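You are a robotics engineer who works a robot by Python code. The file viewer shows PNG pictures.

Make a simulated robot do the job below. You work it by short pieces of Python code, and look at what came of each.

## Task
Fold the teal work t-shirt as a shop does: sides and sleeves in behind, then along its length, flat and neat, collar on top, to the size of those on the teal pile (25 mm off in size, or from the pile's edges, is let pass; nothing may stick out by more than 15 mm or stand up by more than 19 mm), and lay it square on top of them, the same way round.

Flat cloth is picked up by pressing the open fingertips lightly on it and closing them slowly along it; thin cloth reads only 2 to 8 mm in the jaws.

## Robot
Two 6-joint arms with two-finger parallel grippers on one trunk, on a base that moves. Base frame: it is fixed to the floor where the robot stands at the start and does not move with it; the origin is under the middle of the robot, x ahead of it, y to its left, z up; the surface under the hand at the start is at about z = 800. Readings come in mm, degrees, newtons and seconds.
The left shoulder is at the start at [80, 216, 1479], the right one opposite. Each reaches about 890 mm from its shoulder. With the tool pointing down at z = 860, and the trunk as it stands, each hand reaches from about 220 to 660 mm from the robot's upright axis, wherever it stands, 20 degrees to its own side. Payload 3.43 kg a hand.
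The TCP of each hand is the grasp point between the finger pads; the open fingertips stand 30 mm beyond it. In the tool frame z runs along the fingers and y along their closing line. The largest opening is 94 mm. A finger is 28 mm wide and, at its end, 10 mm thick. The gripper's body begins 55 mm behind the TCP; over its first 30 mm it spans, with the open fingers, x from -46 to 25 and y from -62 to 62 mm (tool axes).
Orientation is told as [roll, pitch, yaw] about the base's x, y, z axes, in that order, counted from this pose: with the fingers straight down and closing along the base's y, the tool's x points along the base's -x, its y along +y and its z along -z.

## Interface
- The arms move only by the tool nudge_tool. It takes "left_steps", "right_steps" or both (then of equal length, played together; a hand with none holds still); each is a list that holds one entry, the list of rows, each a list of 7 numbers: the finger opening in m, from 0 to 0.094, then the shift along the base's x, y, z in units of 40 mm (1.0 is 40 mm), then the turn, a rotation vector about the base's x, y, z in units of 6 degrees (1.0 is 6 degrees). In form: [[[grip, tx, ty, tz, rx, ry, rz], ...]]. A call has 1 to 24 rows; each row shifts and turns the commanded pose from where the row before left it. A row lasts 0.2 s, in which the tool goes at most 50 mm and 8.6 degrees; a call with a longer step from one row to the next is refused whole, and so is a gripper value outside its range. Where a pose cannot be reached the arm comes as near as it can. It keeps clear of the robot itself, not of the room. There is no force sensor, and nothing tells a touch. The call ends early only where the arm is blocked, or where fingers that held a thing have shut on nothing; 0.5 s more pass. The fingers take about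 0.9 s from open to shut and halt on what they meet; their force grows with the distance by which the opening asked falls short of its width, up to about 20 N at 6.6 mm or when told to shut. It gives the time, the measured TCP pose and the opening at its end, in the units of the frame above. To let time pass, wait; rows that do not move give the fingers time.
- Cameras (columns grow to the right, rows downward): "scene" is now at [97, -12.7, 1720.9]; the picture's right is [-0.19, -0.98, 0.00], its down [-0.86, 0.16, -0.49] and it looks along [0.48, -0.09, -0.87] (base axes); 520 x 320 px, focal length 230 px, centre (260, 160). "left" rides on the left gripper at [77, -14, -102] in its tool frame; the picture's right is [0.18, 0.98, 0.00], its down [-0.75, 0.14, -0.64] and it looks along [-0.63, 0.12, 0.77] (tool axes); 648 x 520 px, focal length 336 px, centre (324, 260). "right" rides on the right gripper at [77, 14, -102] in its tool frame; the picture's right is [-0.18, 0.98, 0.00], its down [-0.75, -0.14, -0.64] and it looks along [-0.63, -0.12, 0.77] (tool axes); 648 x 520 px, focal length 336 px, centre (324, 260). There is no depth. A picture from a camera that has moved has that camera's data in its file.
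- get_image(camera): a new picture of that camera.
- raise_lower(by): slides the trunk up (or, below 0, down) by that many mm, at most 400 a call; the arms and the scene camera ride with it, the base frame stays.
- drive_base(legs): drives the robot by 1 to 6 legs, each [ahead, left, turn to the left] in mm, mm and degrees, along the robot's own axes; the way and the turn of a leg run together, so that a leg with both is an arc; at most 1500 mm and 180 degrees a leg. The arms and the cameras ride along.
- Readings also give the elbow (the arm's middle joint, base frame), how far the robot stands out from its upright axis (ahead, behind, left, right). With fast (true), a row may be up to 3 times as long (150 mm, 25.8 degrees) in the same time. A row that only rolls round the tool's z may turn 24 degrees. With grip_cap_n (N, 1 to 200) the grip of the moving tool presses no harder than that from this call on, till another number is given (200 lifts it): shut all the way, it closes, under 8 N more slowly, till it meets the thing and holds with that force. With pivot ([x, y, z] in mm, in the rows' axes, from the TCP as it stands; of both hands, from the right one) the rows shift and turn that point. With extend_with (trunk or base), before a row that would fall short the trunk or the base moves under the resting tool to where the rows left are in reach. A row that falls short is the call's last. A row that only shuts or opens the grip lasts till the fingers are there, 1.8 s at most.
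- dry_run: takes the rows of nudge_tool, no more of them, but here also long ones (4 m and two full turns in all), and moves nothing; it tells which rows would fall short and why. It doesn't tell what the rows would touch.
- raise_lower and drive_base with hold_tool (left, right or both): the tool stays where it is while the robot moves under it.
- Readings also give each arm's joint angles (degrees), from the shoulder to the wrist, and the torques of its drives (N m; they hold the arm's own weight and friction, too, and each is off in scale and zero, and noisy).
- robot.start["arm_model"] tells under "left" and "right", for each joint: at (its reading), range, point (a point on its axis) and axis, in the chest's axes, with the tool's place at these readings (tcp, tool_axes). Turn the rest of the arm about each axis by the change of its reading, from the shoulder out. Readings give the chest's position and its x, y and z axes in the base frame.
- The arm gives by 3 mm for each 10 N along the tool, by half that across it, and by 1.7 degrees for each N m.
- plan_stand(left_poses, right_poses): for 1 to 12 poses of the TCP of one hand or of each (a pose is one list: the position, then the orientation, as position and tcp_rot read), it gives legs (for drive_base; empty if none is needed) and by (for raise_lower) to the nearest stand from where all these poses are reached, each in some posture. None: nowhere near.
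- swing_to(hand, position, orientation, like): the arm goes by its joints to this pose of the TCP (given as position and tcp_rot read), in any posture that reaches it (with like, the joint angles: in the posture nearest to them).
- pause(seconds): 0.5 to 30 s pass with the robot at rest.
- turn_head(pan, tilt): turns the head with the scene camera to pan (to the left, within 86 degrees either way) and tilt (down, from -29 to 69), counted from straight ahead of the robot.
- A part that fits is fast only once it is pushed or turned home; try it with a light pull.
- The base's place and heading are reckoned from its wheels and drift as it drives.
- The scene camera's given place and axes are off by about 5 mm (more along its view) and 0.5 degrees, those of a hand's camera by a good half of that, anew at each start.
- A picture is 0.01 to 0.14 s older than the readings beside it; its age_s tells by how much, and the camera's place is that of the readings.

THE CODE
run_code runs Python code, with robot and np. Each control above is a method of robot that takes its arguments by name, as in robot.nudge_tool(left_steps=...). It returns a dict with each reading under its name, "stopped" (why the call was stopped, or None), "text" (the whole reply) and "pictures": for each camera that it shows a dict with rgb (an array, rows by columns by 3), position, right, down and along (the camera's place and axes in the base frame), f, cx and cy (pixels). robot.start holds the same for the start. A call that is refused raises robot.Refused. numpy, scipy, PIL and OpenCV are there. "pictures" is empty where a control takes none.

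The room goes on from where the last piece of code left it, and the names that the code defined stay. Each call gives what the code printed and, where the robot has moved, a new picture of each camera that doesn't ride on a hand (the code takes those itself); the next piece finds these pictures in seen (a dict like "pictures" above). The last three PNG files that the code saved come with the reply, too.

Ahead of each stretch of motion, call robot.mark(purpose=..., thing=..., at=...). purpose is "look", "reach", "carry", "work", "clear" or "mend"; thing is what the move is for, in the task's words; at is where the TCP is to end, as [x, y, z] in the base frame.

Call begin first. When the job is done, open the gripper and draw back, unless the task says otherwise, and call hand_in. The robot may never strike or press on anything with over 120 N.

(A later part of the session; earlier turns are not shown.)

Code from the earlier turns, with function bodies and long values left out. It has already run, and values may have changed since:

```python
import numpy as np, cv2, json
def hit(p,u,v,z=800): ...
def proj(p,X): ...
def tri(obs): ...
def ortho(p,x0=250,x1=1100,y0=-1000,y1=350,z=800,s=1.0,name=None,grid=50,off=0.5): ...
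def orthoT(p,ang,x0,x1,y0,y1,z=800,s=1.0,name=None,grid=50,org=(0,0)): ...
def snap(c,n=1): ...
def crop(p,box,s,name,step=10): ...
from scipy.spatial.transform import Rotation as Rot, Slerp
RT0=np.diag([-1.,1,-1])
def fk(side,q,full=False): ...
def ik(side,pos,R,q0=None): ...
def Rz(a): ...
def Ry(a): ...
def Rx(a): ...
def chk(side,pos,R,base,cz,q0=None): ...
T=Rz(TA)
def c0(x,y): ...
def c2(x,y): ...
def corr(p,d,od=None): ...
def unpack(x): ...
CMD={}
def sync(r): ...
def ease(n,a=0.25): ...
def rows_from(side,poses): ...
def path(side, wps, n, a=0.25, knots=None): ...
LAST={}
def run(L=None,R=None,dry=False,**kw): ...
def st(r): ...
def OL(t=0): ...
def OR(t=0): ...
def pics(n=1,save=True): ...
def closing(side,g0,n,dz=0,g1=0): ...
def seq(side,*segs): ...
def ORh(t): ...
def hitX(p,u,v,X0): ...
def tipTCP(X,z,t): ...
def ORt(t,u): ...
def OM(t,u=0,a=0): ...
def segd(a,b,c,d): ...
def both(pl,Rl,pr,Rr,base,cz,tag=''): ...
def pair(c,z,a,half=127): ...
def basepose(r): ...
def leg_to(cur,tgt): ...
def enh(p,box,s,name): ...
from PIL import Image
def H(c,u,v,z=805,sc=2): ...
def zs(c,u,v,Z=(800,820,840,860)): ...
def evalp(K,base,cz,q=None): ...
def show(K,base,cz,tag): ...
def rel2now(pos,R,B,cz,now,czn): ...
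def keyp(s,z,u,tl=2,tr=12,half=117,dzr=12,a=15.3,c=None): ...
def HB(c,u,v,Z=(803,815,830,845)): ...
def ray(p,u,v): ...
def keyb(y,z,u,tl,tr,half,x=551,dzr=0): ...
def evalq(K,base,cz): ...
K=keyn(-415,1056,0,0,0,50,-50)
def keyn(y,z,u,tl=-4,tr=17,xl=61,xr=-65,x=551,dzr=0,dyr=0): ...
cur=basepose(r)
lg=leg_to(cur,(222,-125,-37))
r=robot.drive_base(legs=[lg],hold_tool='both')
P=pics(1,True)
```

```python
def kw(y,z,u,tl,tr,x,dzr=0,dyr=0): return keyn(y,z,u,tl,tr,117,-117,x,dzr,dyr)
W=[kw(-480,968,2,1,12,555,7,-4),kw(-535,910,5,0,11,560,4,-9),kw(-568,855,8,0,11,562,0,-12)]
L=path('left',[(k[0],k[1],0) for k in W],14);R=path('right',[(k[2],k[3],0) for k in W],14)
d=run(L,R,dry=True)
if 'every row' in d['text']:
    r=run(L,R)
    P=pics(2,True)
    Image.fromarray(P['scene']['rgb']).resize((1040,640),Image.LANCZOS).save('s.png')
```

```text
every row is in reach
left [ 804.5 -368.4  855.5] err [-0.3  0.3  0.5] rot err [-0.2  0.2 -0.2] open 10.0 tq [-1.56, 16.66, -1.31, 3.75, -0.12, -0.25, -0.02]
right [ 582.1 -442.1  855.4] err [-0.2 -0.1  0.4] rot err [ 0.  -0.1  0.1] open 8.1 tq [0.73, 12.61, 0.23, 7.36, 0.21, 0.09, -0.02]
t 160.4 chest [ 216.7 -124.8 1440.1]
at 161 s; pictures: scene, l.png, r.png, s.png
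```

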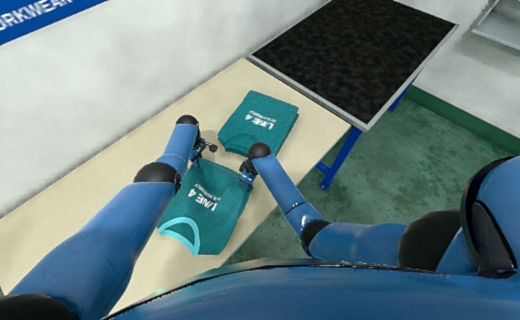

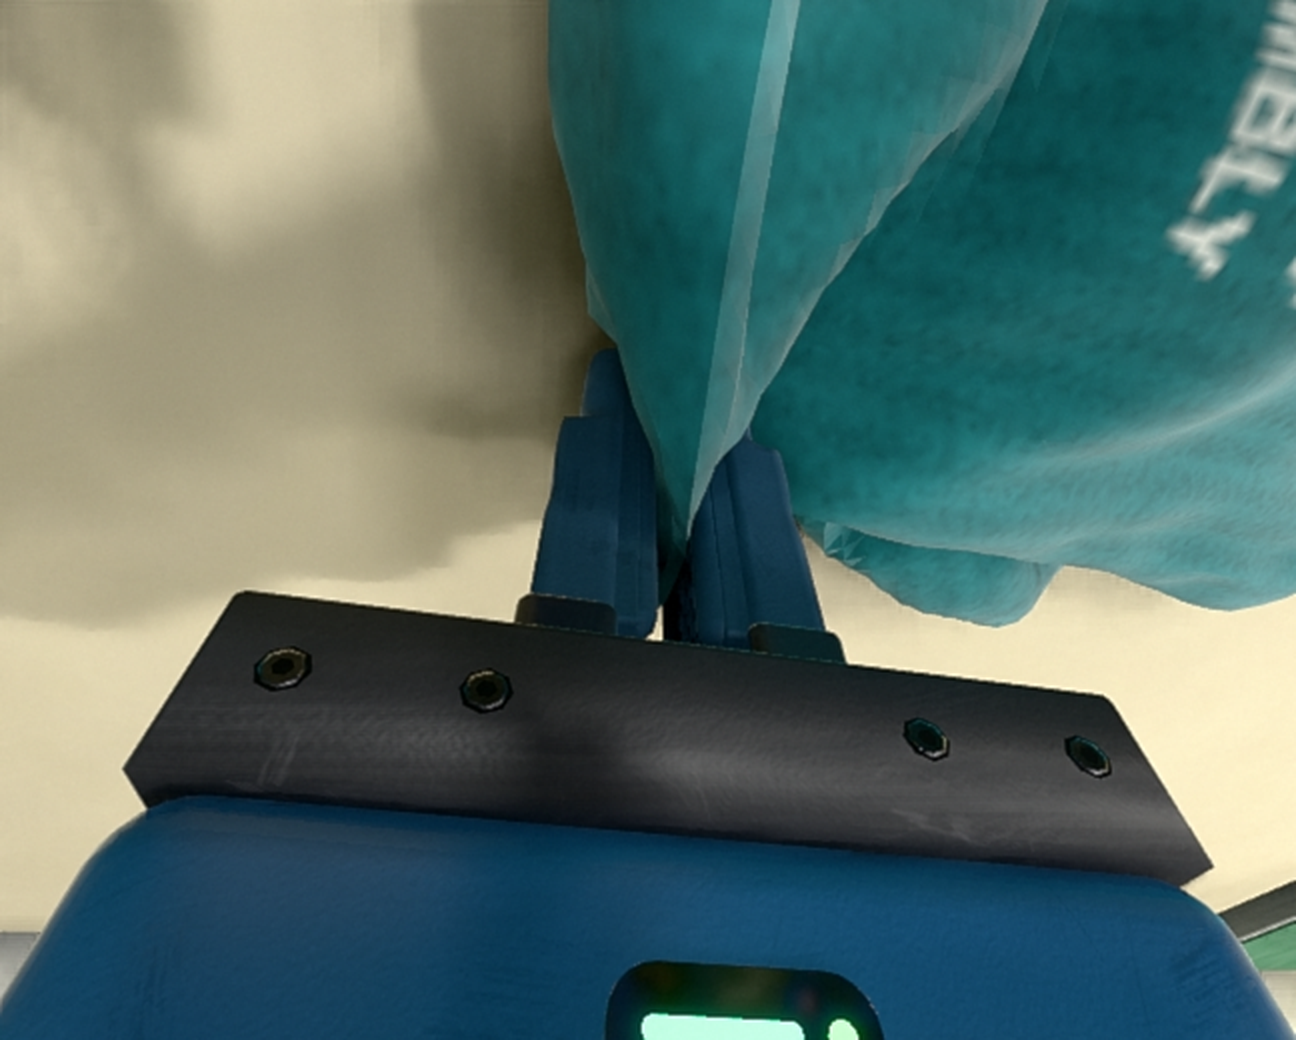

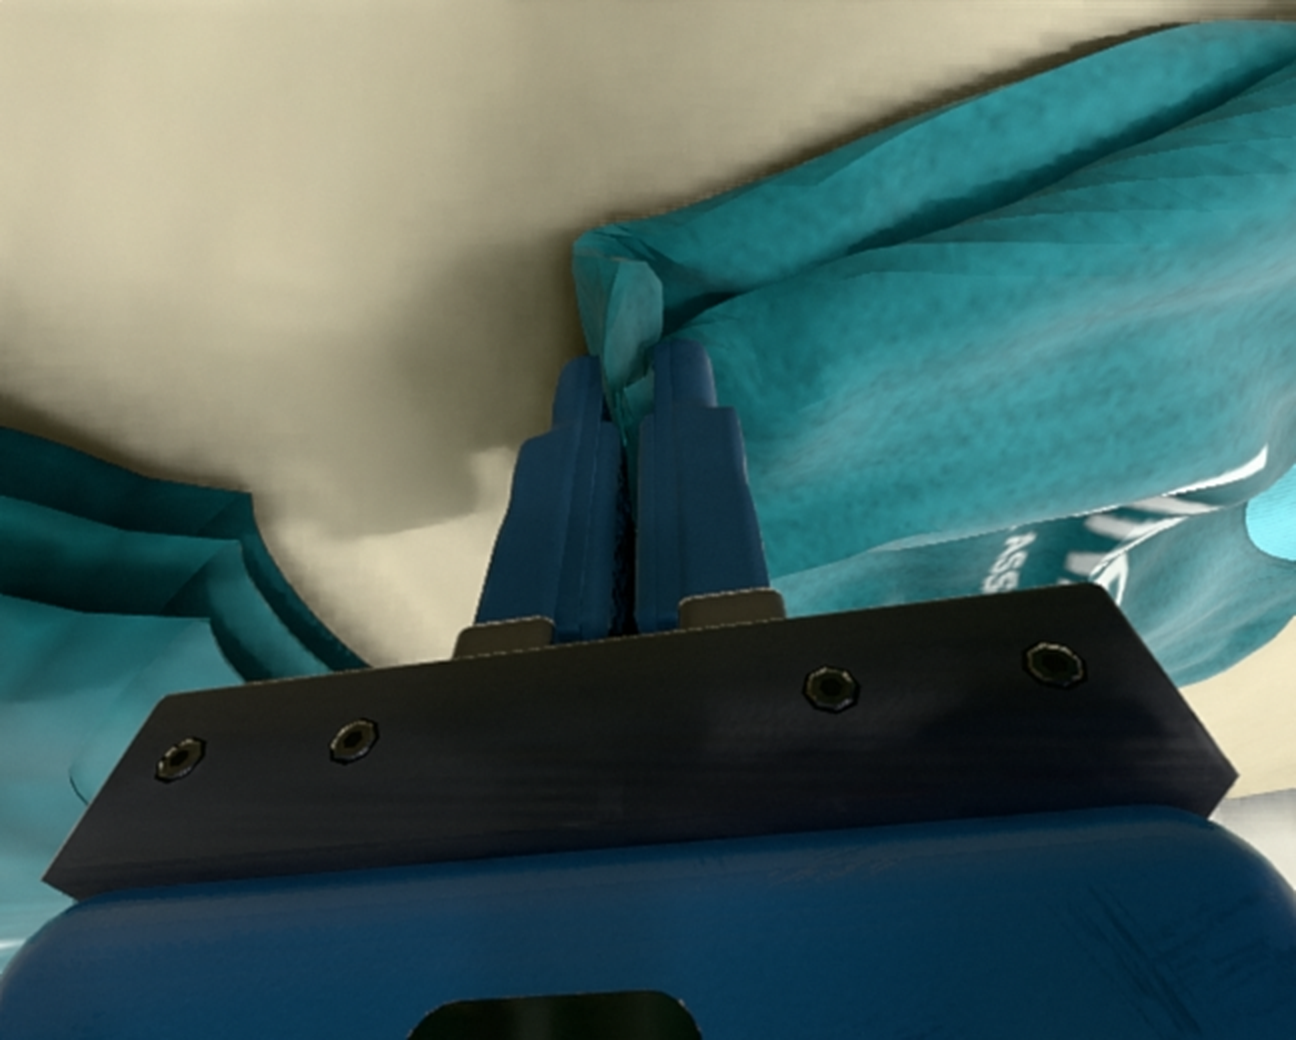

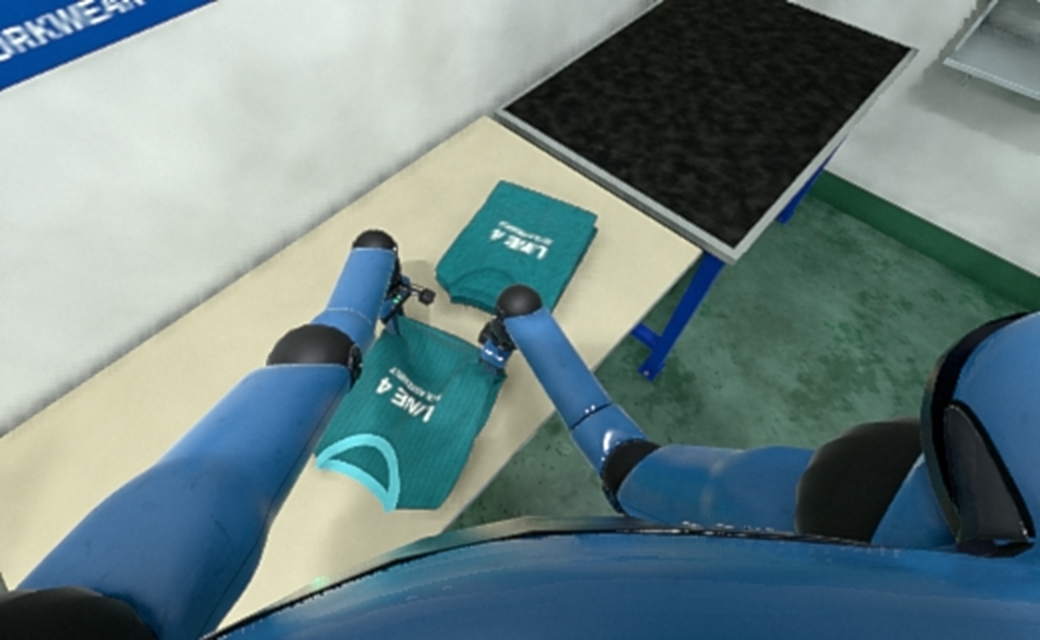

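```python
ortho(P['scene'],350,800,-700,-200,815,2,'a.png',50)
ortho(P['left'],560,800,-680,-360,812,3,'b.png',20)
ortho(P['right'],380,700,-680,-280,812,3,'c.png',20)
```

```text
at 161 s; pictures: a.png, b.png, c.png
```

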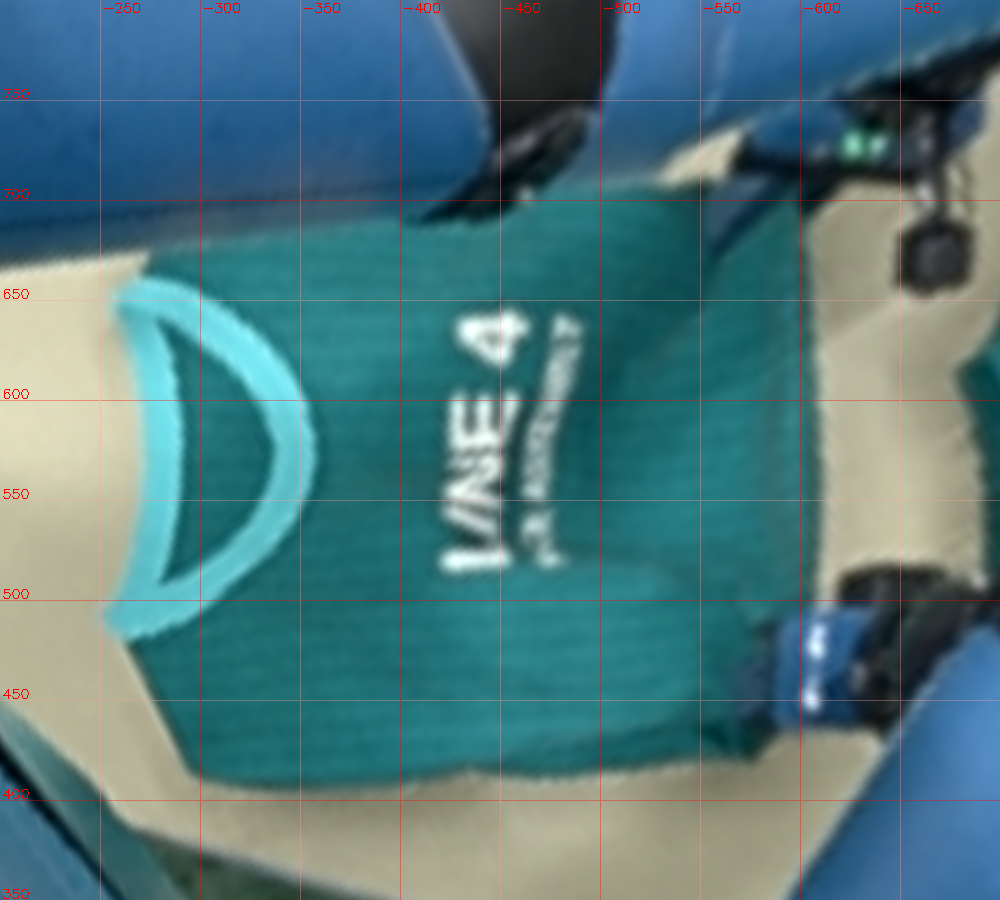

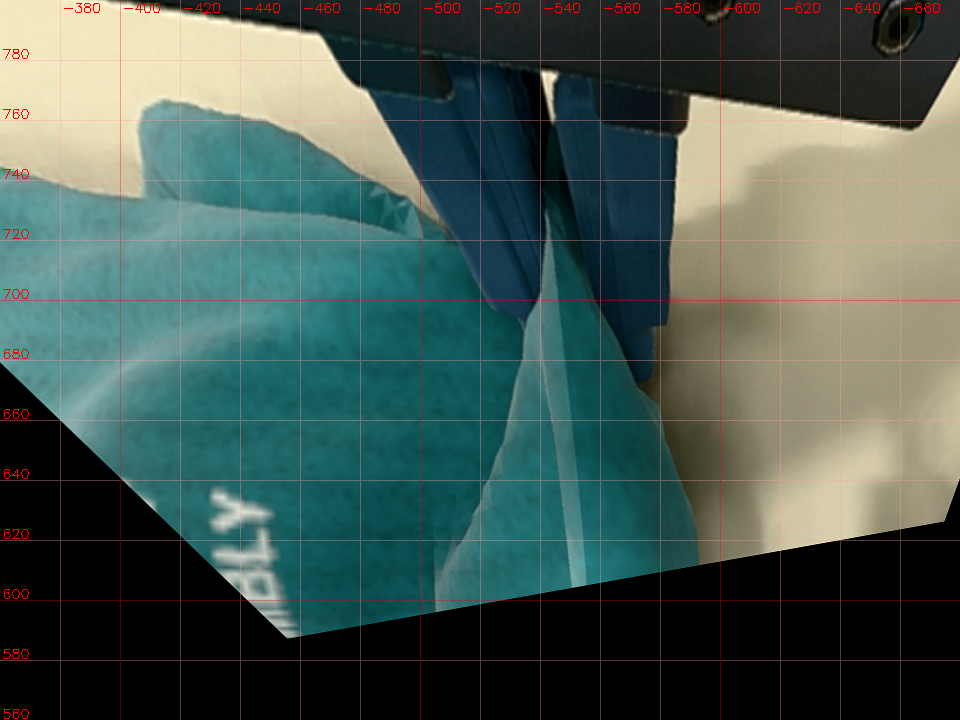

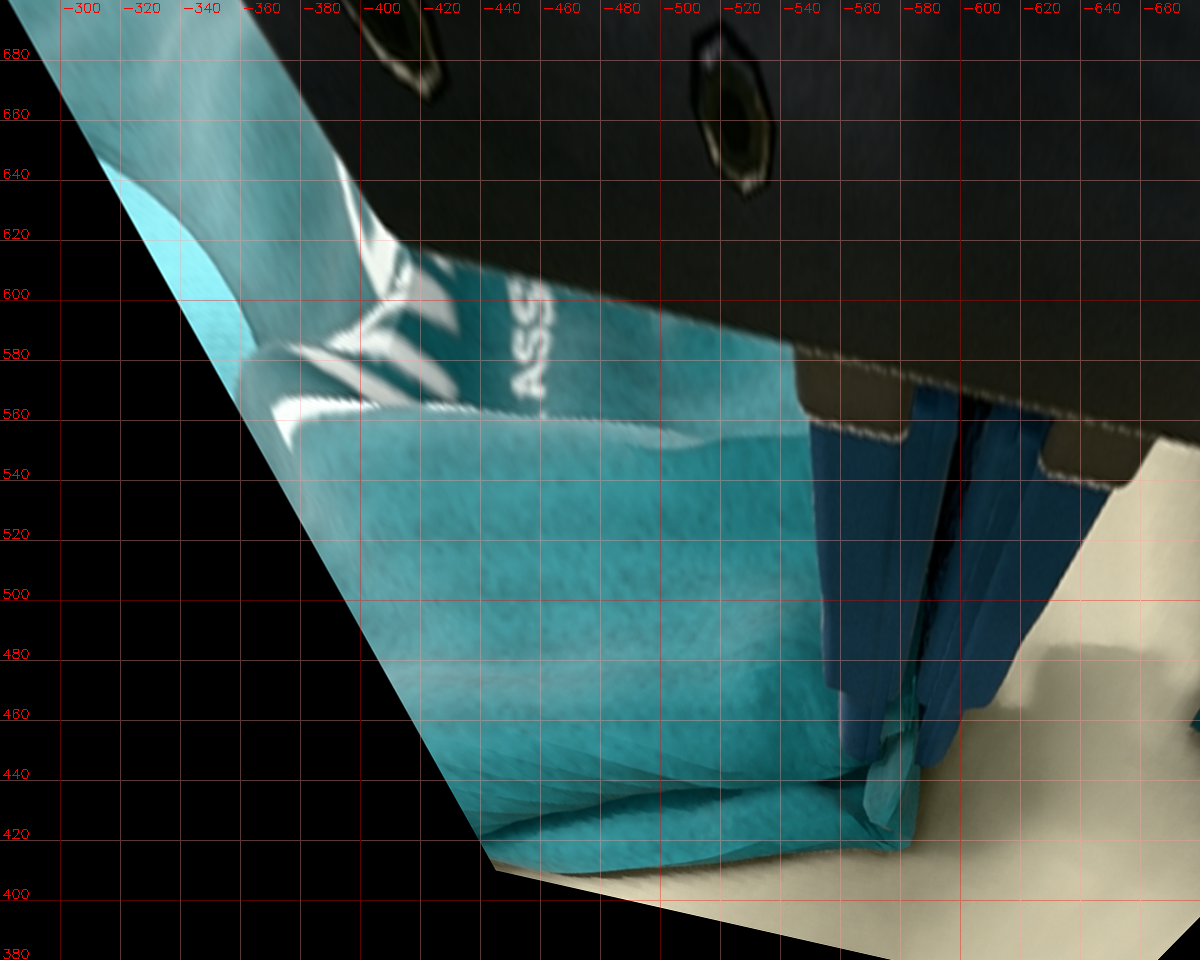

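```python
def BP(x,y,z): return T.T@np.array([x,y,z],float)
def OB(t,u,a=0): return OM(t,u,15.3+a)
robot.mark(purpose='mend',thing='teal work t-shirt: hold the fold nearer its middle (far hand)',at=[623,-572,858])
L=seq('left',([(BP(679,-568,856),OB(0,10),76)],3,0),([(BP(678,-568,857),OB(0,11),76)],2,0),([(BP(655,-570,858),OB(-2,16),76),(BP(623,-572,858),OB(-4,19),76)],7))
d=run(L,None,dry=True)
if 'every row' in d['text']:
    r=run(L,None)
    P=pics(2,True)
    enh(P['scene'],(160,120,290,250),8,'s.png')
```

```text
left hand would fall short: row 7, 8 (row 7: the arm is stretched; short by 8.0 mm and 2.0 degrees; the last pose is in reach with the trunk moved by -50.0 mm; with extend_with the robot looks for a place from which the rows are in reach)
at 161 s; pictures: scene
```

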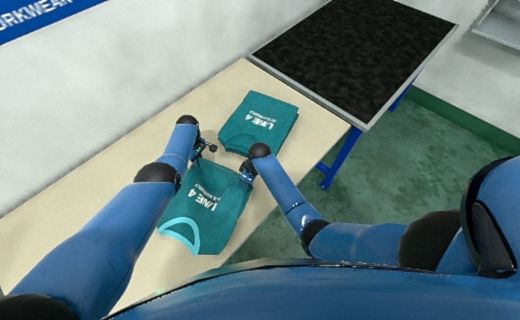

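```python
L=seq('left',([(BP(679,-568,857),OB(0,8),76)],3,0),([(BP(678,-568,858),OB(0,8),76)],2,0),([(BP(655,-568,859),OB(0,12),76),(BP(623,-569,859),OB(-2,16),76)],7))
d=run(L,None,dry=True)
if 'every row' in d['text']:
    r=run(L,None)
    P=pics(2,True)
    enh(P['scene'],(160,120,290,250),8,'s.png')
```

```text
every row is in reach
left [ 750.5 -383.9  859. ] err [-0.6  0.6  0. ] rot err [-0.  -0.2 -0.2] open 76.0 tq [-0.31, 15.86, -1.19, 3.77, -0.12, -0.66, -0.03]
right [ 582.2 -442.   855.4] err [-0.1 -0.   0.4] rot err [ 0.  -0.1  0.1] open 8.1 tq [0.71, 12.07, 0.4, 7.45, 0.21, 0.05, -0.01]
t 164.3 chest [ 216.9 -125.  1440. ]
at 164 s; pictures: scene, l.png, r.png, s.png
```

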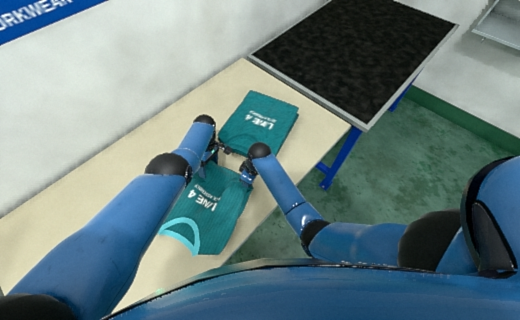

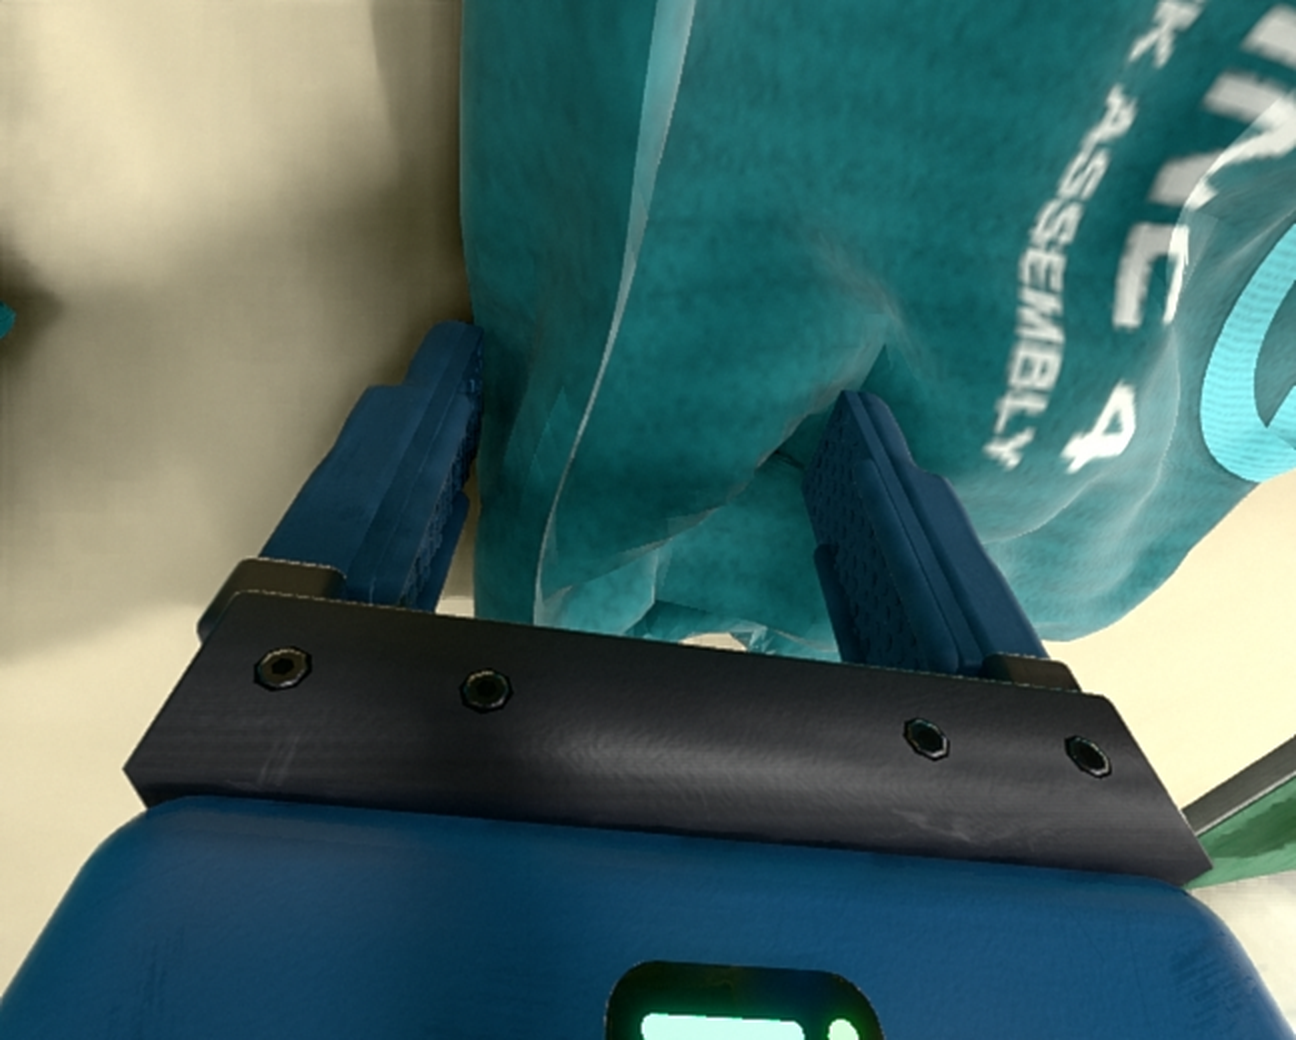

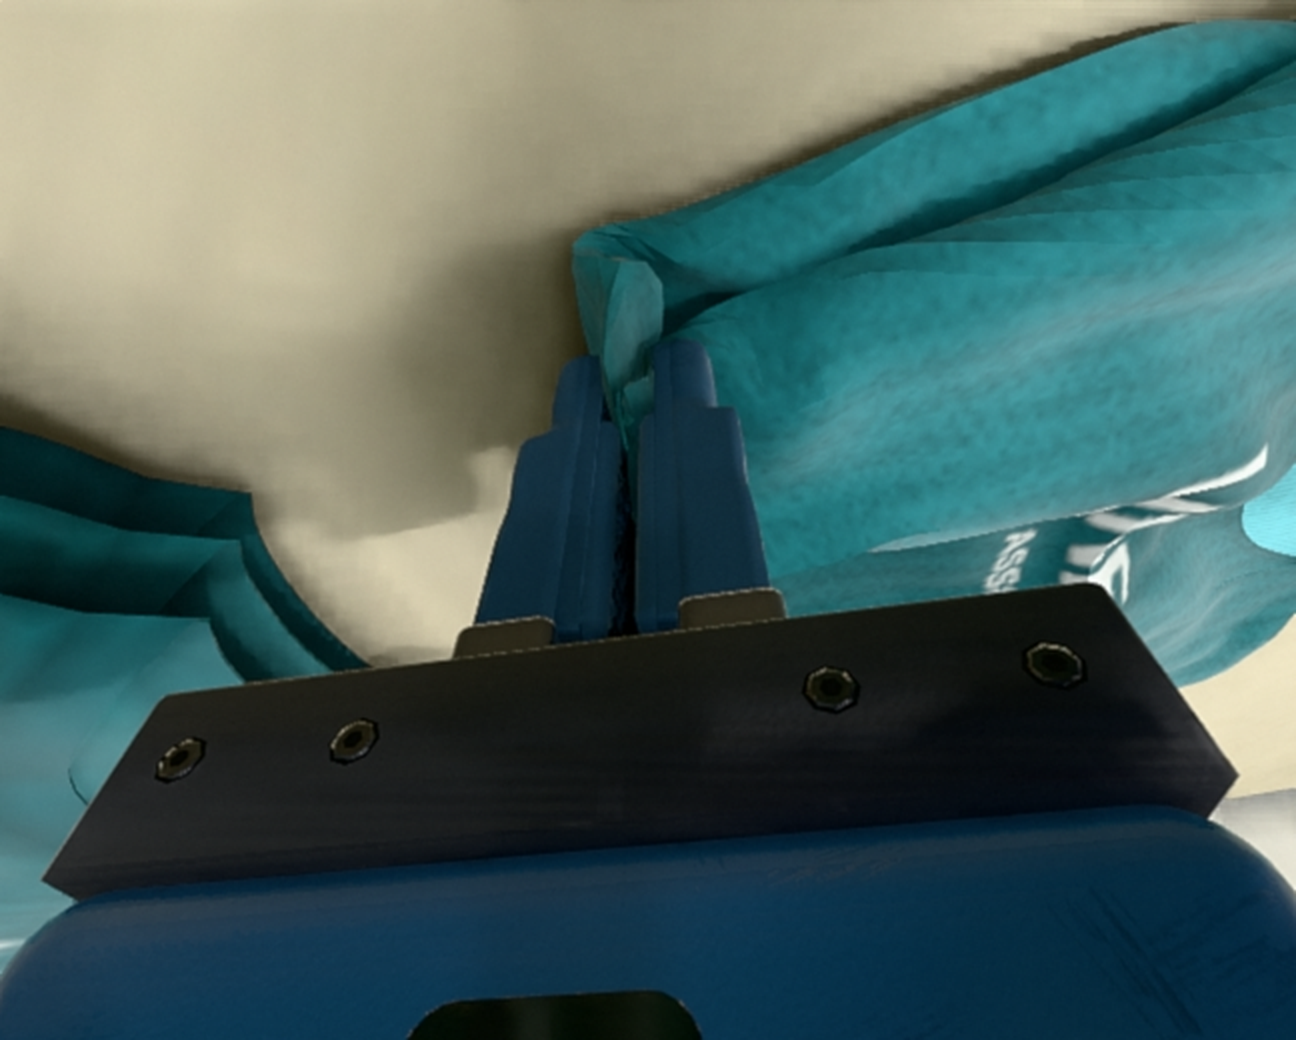

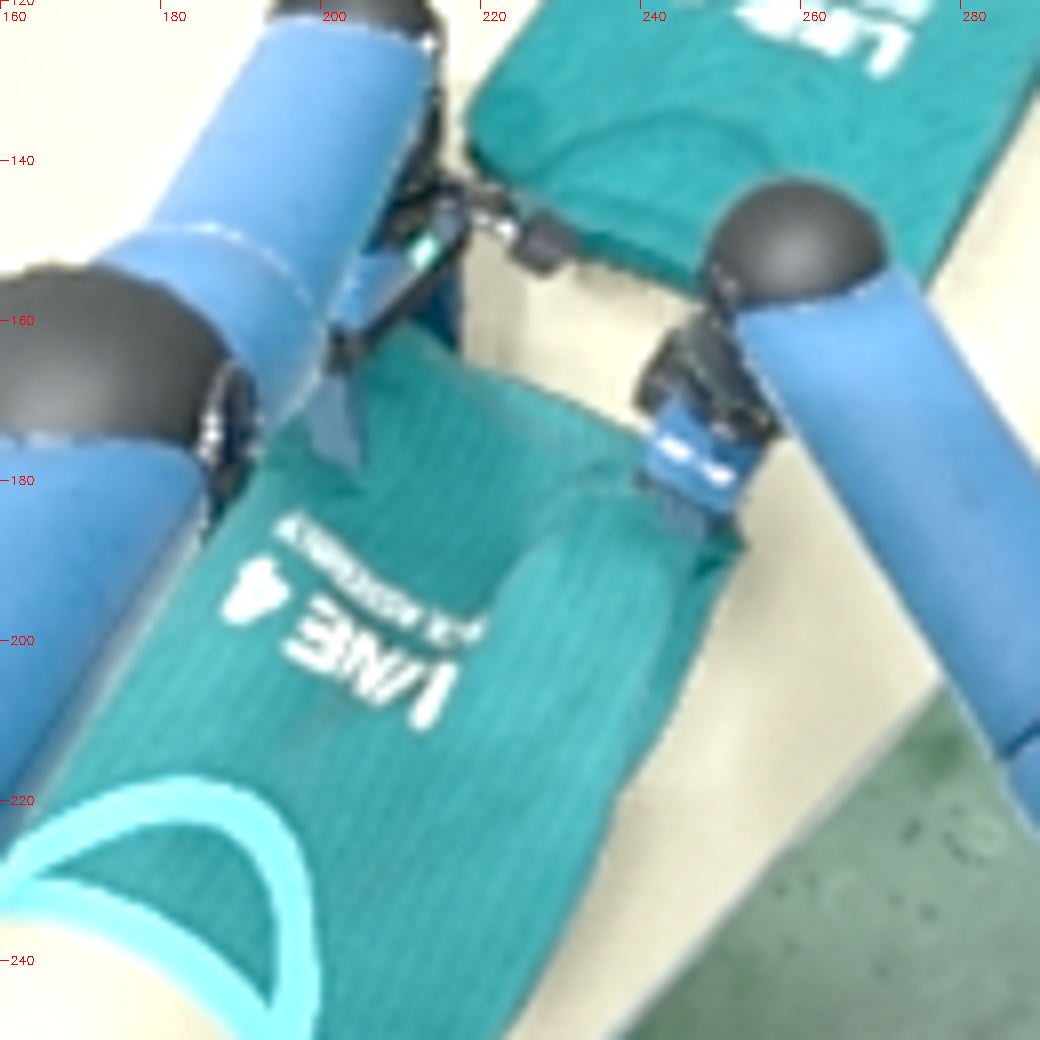

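```python
enh(P['left'],(200,130,540,350),3,'a.png')
for nm,(u,v) in dict(edge1=(355,318),edge2=(325,303),corner=(270,305),apex_a=(318,120),apex_b=(295,215),apex_c=(272,290),out_a=(231,80)).items():
    print(nm,HB('left',u,v,(810,825,840,855,870)))
print(P['left']['position'])
for nm,(u,v) in dict(ridge1=(210,160.5),ridge2=(218,165.5),ridge3=(238,174)).items():
    print(nm,HB('scene',u,v,(825,840,855,870)))
```

```text
edge1 [[728.0, -511.0, 810.0], [709.0, -522.0, 825.0], [691.0, -532.0, 840.0], [672.0, -543.0, 855.0], [654.0, -553.0, 870.0]]
edge2 [[709.0, -538.0, 810.0], [692.0, -546.0, 825.0], [676.0, -554.0, 840.0], [659.0, -561.0, 855.0], [643.0, -569.0, 870.0]]
corner [[707.0, -575.0, 810.0], [690.0, -579.0, 825.0], [674.0, -583.0, 840.0], [658.0, -587.0, 855.0], [641.0, -591.0, 870.0]]
apex_a [[592.0, -564.0, 810.0], [588.0, -569.0, 825.0], [583.0, -574.0, 840.0], [579.0, -579.0, 855.0], [575.0, -584.0, 870.0]]
apex_b [[640.0, -568.0, 810.0], [631.0, -573.0, 825.0], [622.0, -577.0, 840.0], [612.0, -582.0, 855.0], [603.0, -587.0, 870.0]]
apex_c [[694.0, -575.0, 810.0], [679.0, -579.0, 825.0], [664.0, -583.0, 840.0], [649.0, -587.0, 855.0], [634.0, -591.0, 870.0]]
out_a [[581.0, -601.0, 810.0], [578.0, -602.0, 825.0], [575.0, -603.0, 840.0], [571.0, -604.0, 855.0], [568.0, -606.0, 870.0]]
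[ 550.1 -612.   953.7]
ridge1 [[646.0, -603.0, 825.0], [639.0, -597.0, 840.0], [632.0, -591.0, 855.0], [624.0, -585.0, 870.0]]
ridge2 [[602.0, -598.0, 825.0], [596.0, -592.0, 840.0], [589.0, -586.0, 855.0], [582.0, -580.0, 870.0]]
ridge3 [[506.0, -601.0, 825.0], [501.0, -595.0, 840.0], [496.0, -589.0, 855.0], [491.0, -583.0, 870.0]]
at 164 s; pictures: a.png
```

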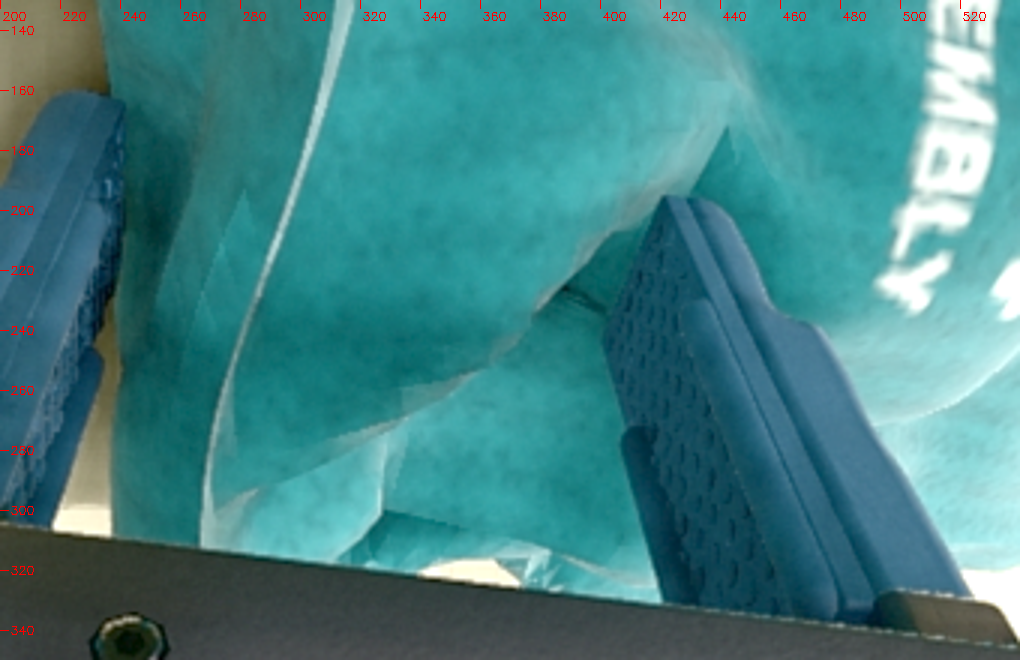

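```python
L=seq('left',([(BP(623,-568,848),OB(-2,16),76)],2,0),([(BP(623,-556,848),OB(-2,11),10)],8,0),([(BP(623,-556,848.5),OB(-2,11),0)],1,0),([(BP(623,-556,849),OB(-2,11),0)],2,0))
d=run(L,None,dry=True)
if 'every row' in d['text']:
    r=run(L,None)
    P=pics(2,True)
    enh(P['scene'],(160,120,290,250),8,'s.png')
```

```text
left hand would fall short: row 2 (row 2: the arm is stretched; short by 7.0 mm and 0.0 degrees; another posture of the arm reaches the last pose; with extend_with the robot looks for a place from which the rows are in reach)
at 164 s; pictures: scene
```

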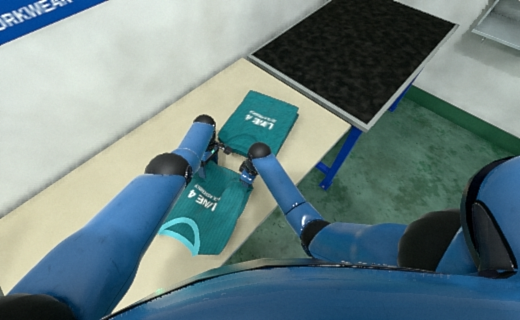

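```python
L=seq('left',([(BP(623,-567,849),OB(-2,12),76)],2,0),([(BP(623,-555,848),OB(-2,9),10)],8,0),([(BP(623,-555,848.5),OB(-2,9),0)],1,0),([(BP(623,-555,849),OB(-2,9),0)],2,0))
d=run(L,None,dry=True)
if 'every row' in d['text']:
    r=run(L,None)
    P=pics(2,True)
    enh(P['scene'],(160,120,290,250),8,'s.png')
```

```text
every row is in reach
left [ 747.3 -369.8  849.2] err [-0.1  1.1  0.2] rot err [0.2 0.  0.1] open 8.6 tq [-0.03, 13.77, -1.18, 3.48, -0.2, -0.34, -0.03]
right [ 582.1 -442.2  855.4] err [-0.2 -0.1  0.4] rot err [ 0.  -0.1  0.1] open 8.1 tq [0.63, 12.09, 0.35, 7.44, 0.21, 0.08, 0.01]
t 168.9 chest [ 216.7 -125.1 1440. ]
at 169 s; pictures: scene, l.png, r.png, s.png
```

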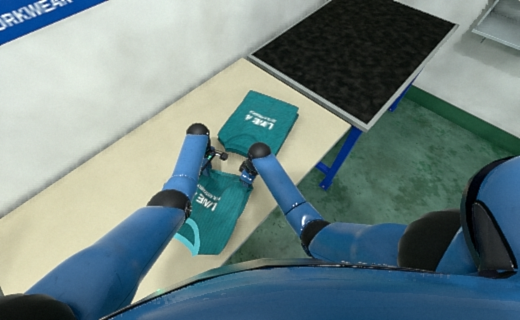

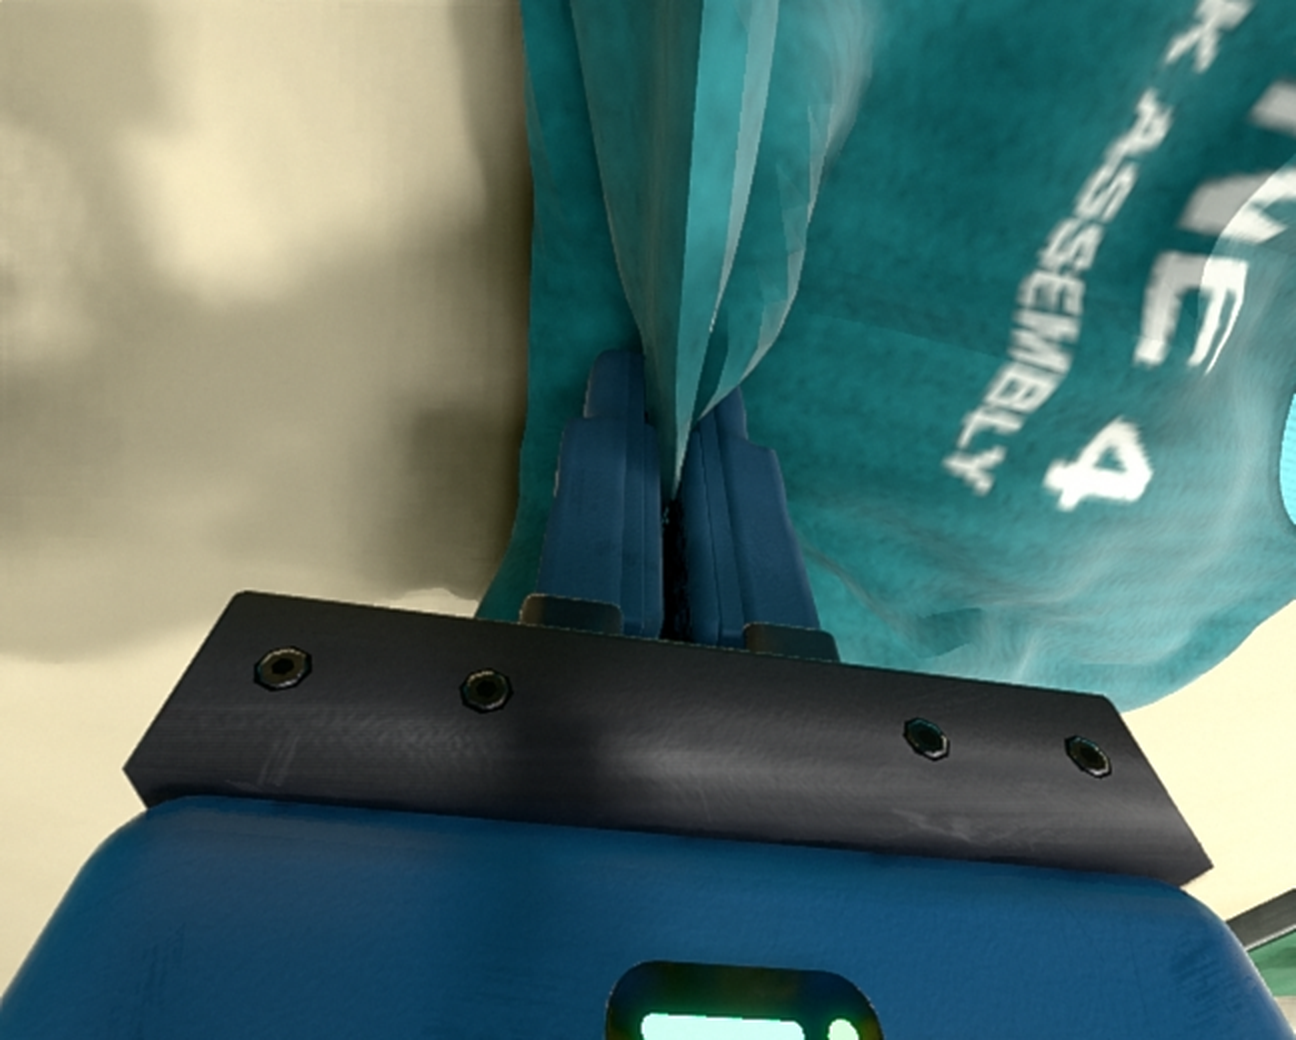

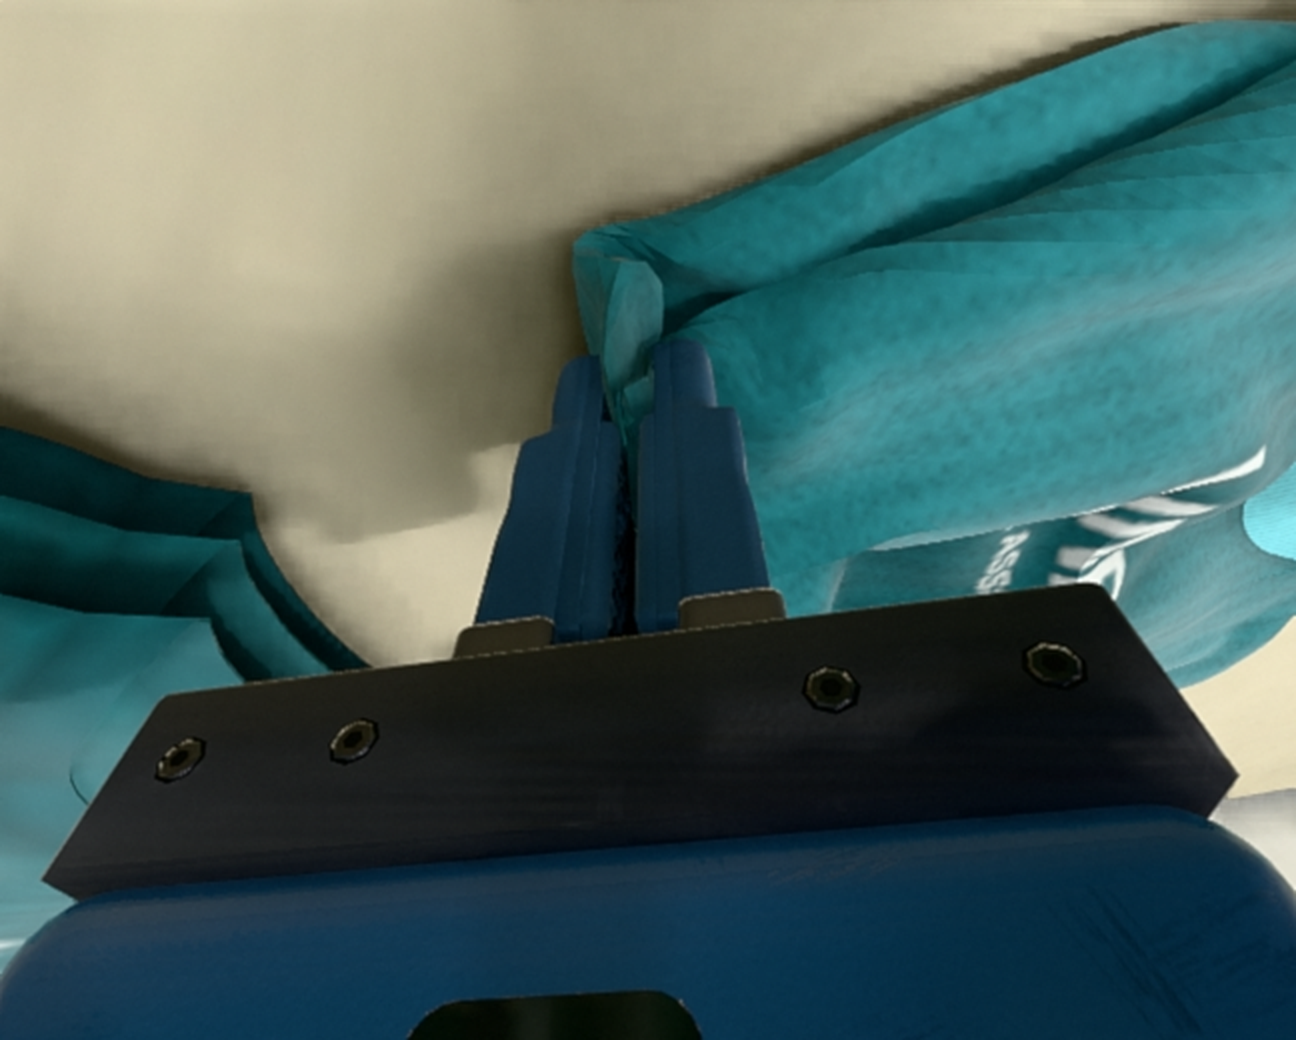

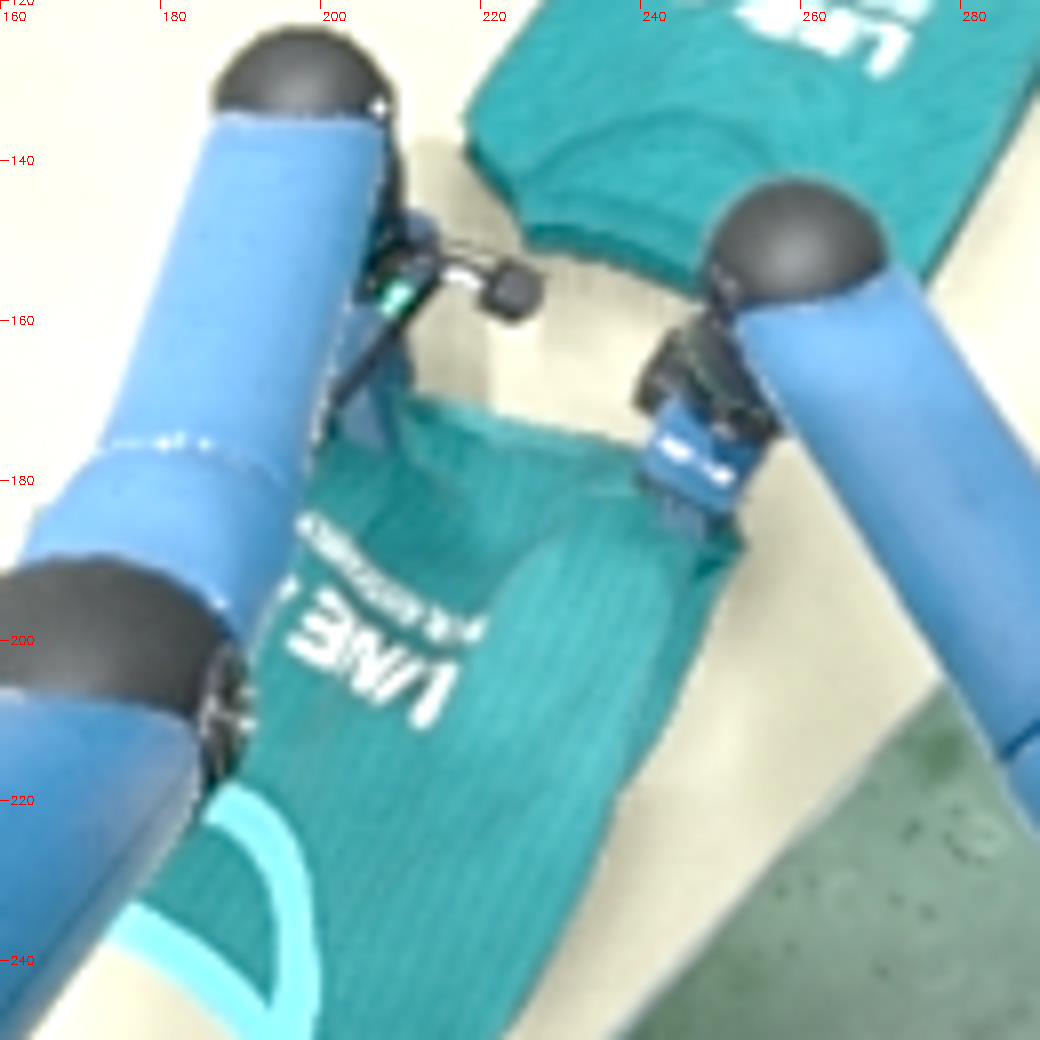

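```python
enh(P['left'],(240,0,648,340),3,'a.png')
enh(P['scene'],(185,160,255,230),14,'b.png')
Rl=CMD['left'][1];pl=np.array(LAST['r']['left_position'])
def toolpt(side,x,y,z):
    r=LAST['r'];Rm=Rot.from_euler('xyz',r[side+'_tcp_rot'],degrees=True).as_matrix()@RT0
    return np.array(r[side+'_position'])+Rm@np.array([x,y,z])
for z in (30,15,0,-15,-30,-45): print(z,proj(P['left'],toolpt('left',14,0,z))[0].round())
print(HB('left',485,235,(820,830,840,850)))
```

```text
30 [334. 175.]
15 [335. 193.]
0 [336. 214.]
-15 [337. 239.]
-30 [339. 271.]
-45 [341. 311.]
[[632.0, -461.0, 820.0], [626.0, -471.0, 830.0], [620.0, -481.0, 840.0], [613.0, -490.0, 850.0]]
at 169 s; pictures: a.png, b.png
```

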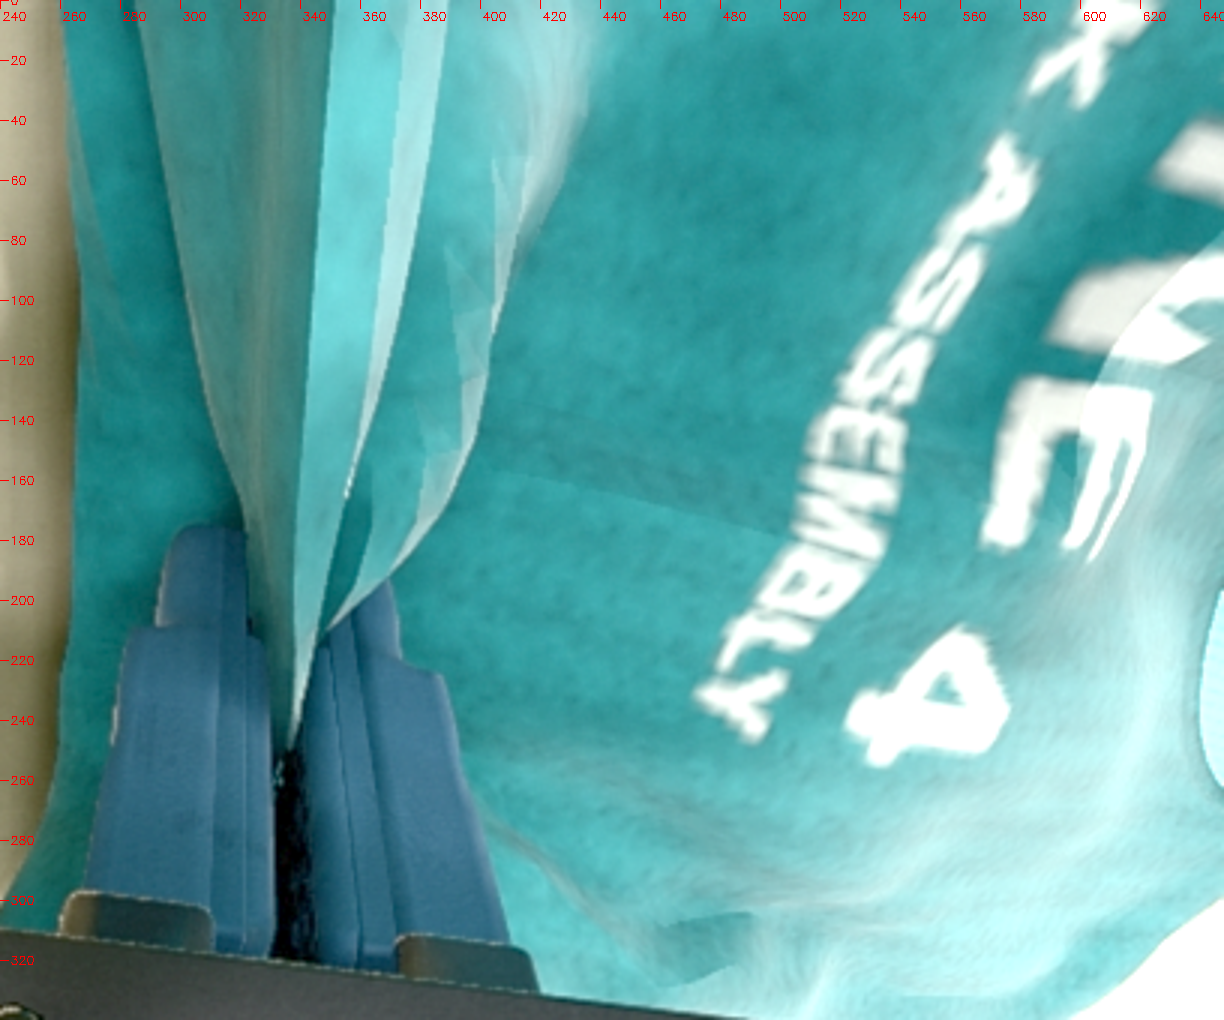

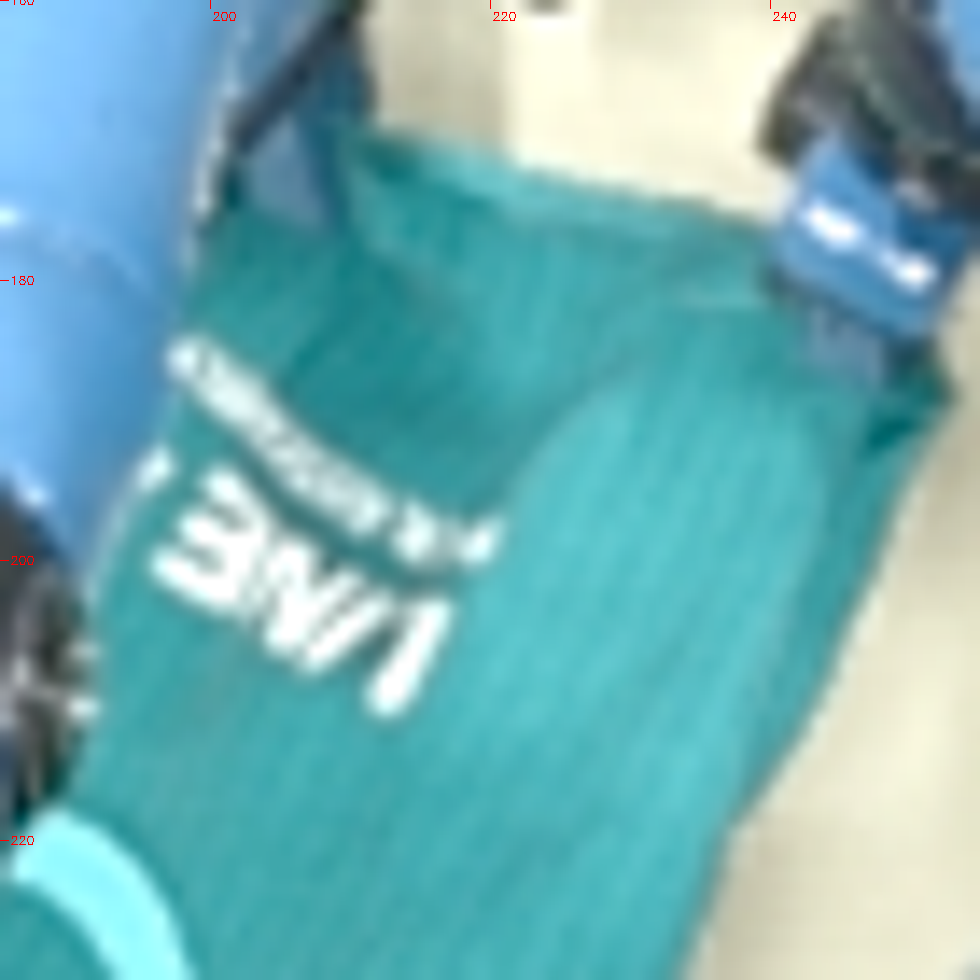

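```python
print('Y',tri([(P['left'],487,234),(P['scene'],198.3,185.5)]))
print('A',tri([(P['left'],574,60),(P['scene'],211,196.5)]))
print('E corner',tri([(P['left'],570,181),(P['scene'],200.6,193.8)]))
print('tip inner',toolpt('left',0,9,30),toolpt('left',0,-9,30),toolpt('left',0,0,-20))
```

```text
Y (array([ 618.8, -479.2,  838.9]), [array([ 0.5, -1.7]), array([-0.1, -0.1])])
A (array([ 552.6, -467. ,  820.9]), [array([-0.4,  2.9]), array([0.2, 0.1])])
E corner (array([ 590.6, -453.8,  838. ]), [array([ 0.4, -1.7]), array([-0.1, -0.1])])
tip inner [ 622.1 -540.2  821. ] [ 622.1 -558.   818.2] [ 623.9 -557.1  868.9]
at 169 s; pictures: none, as the robot has not moved
```

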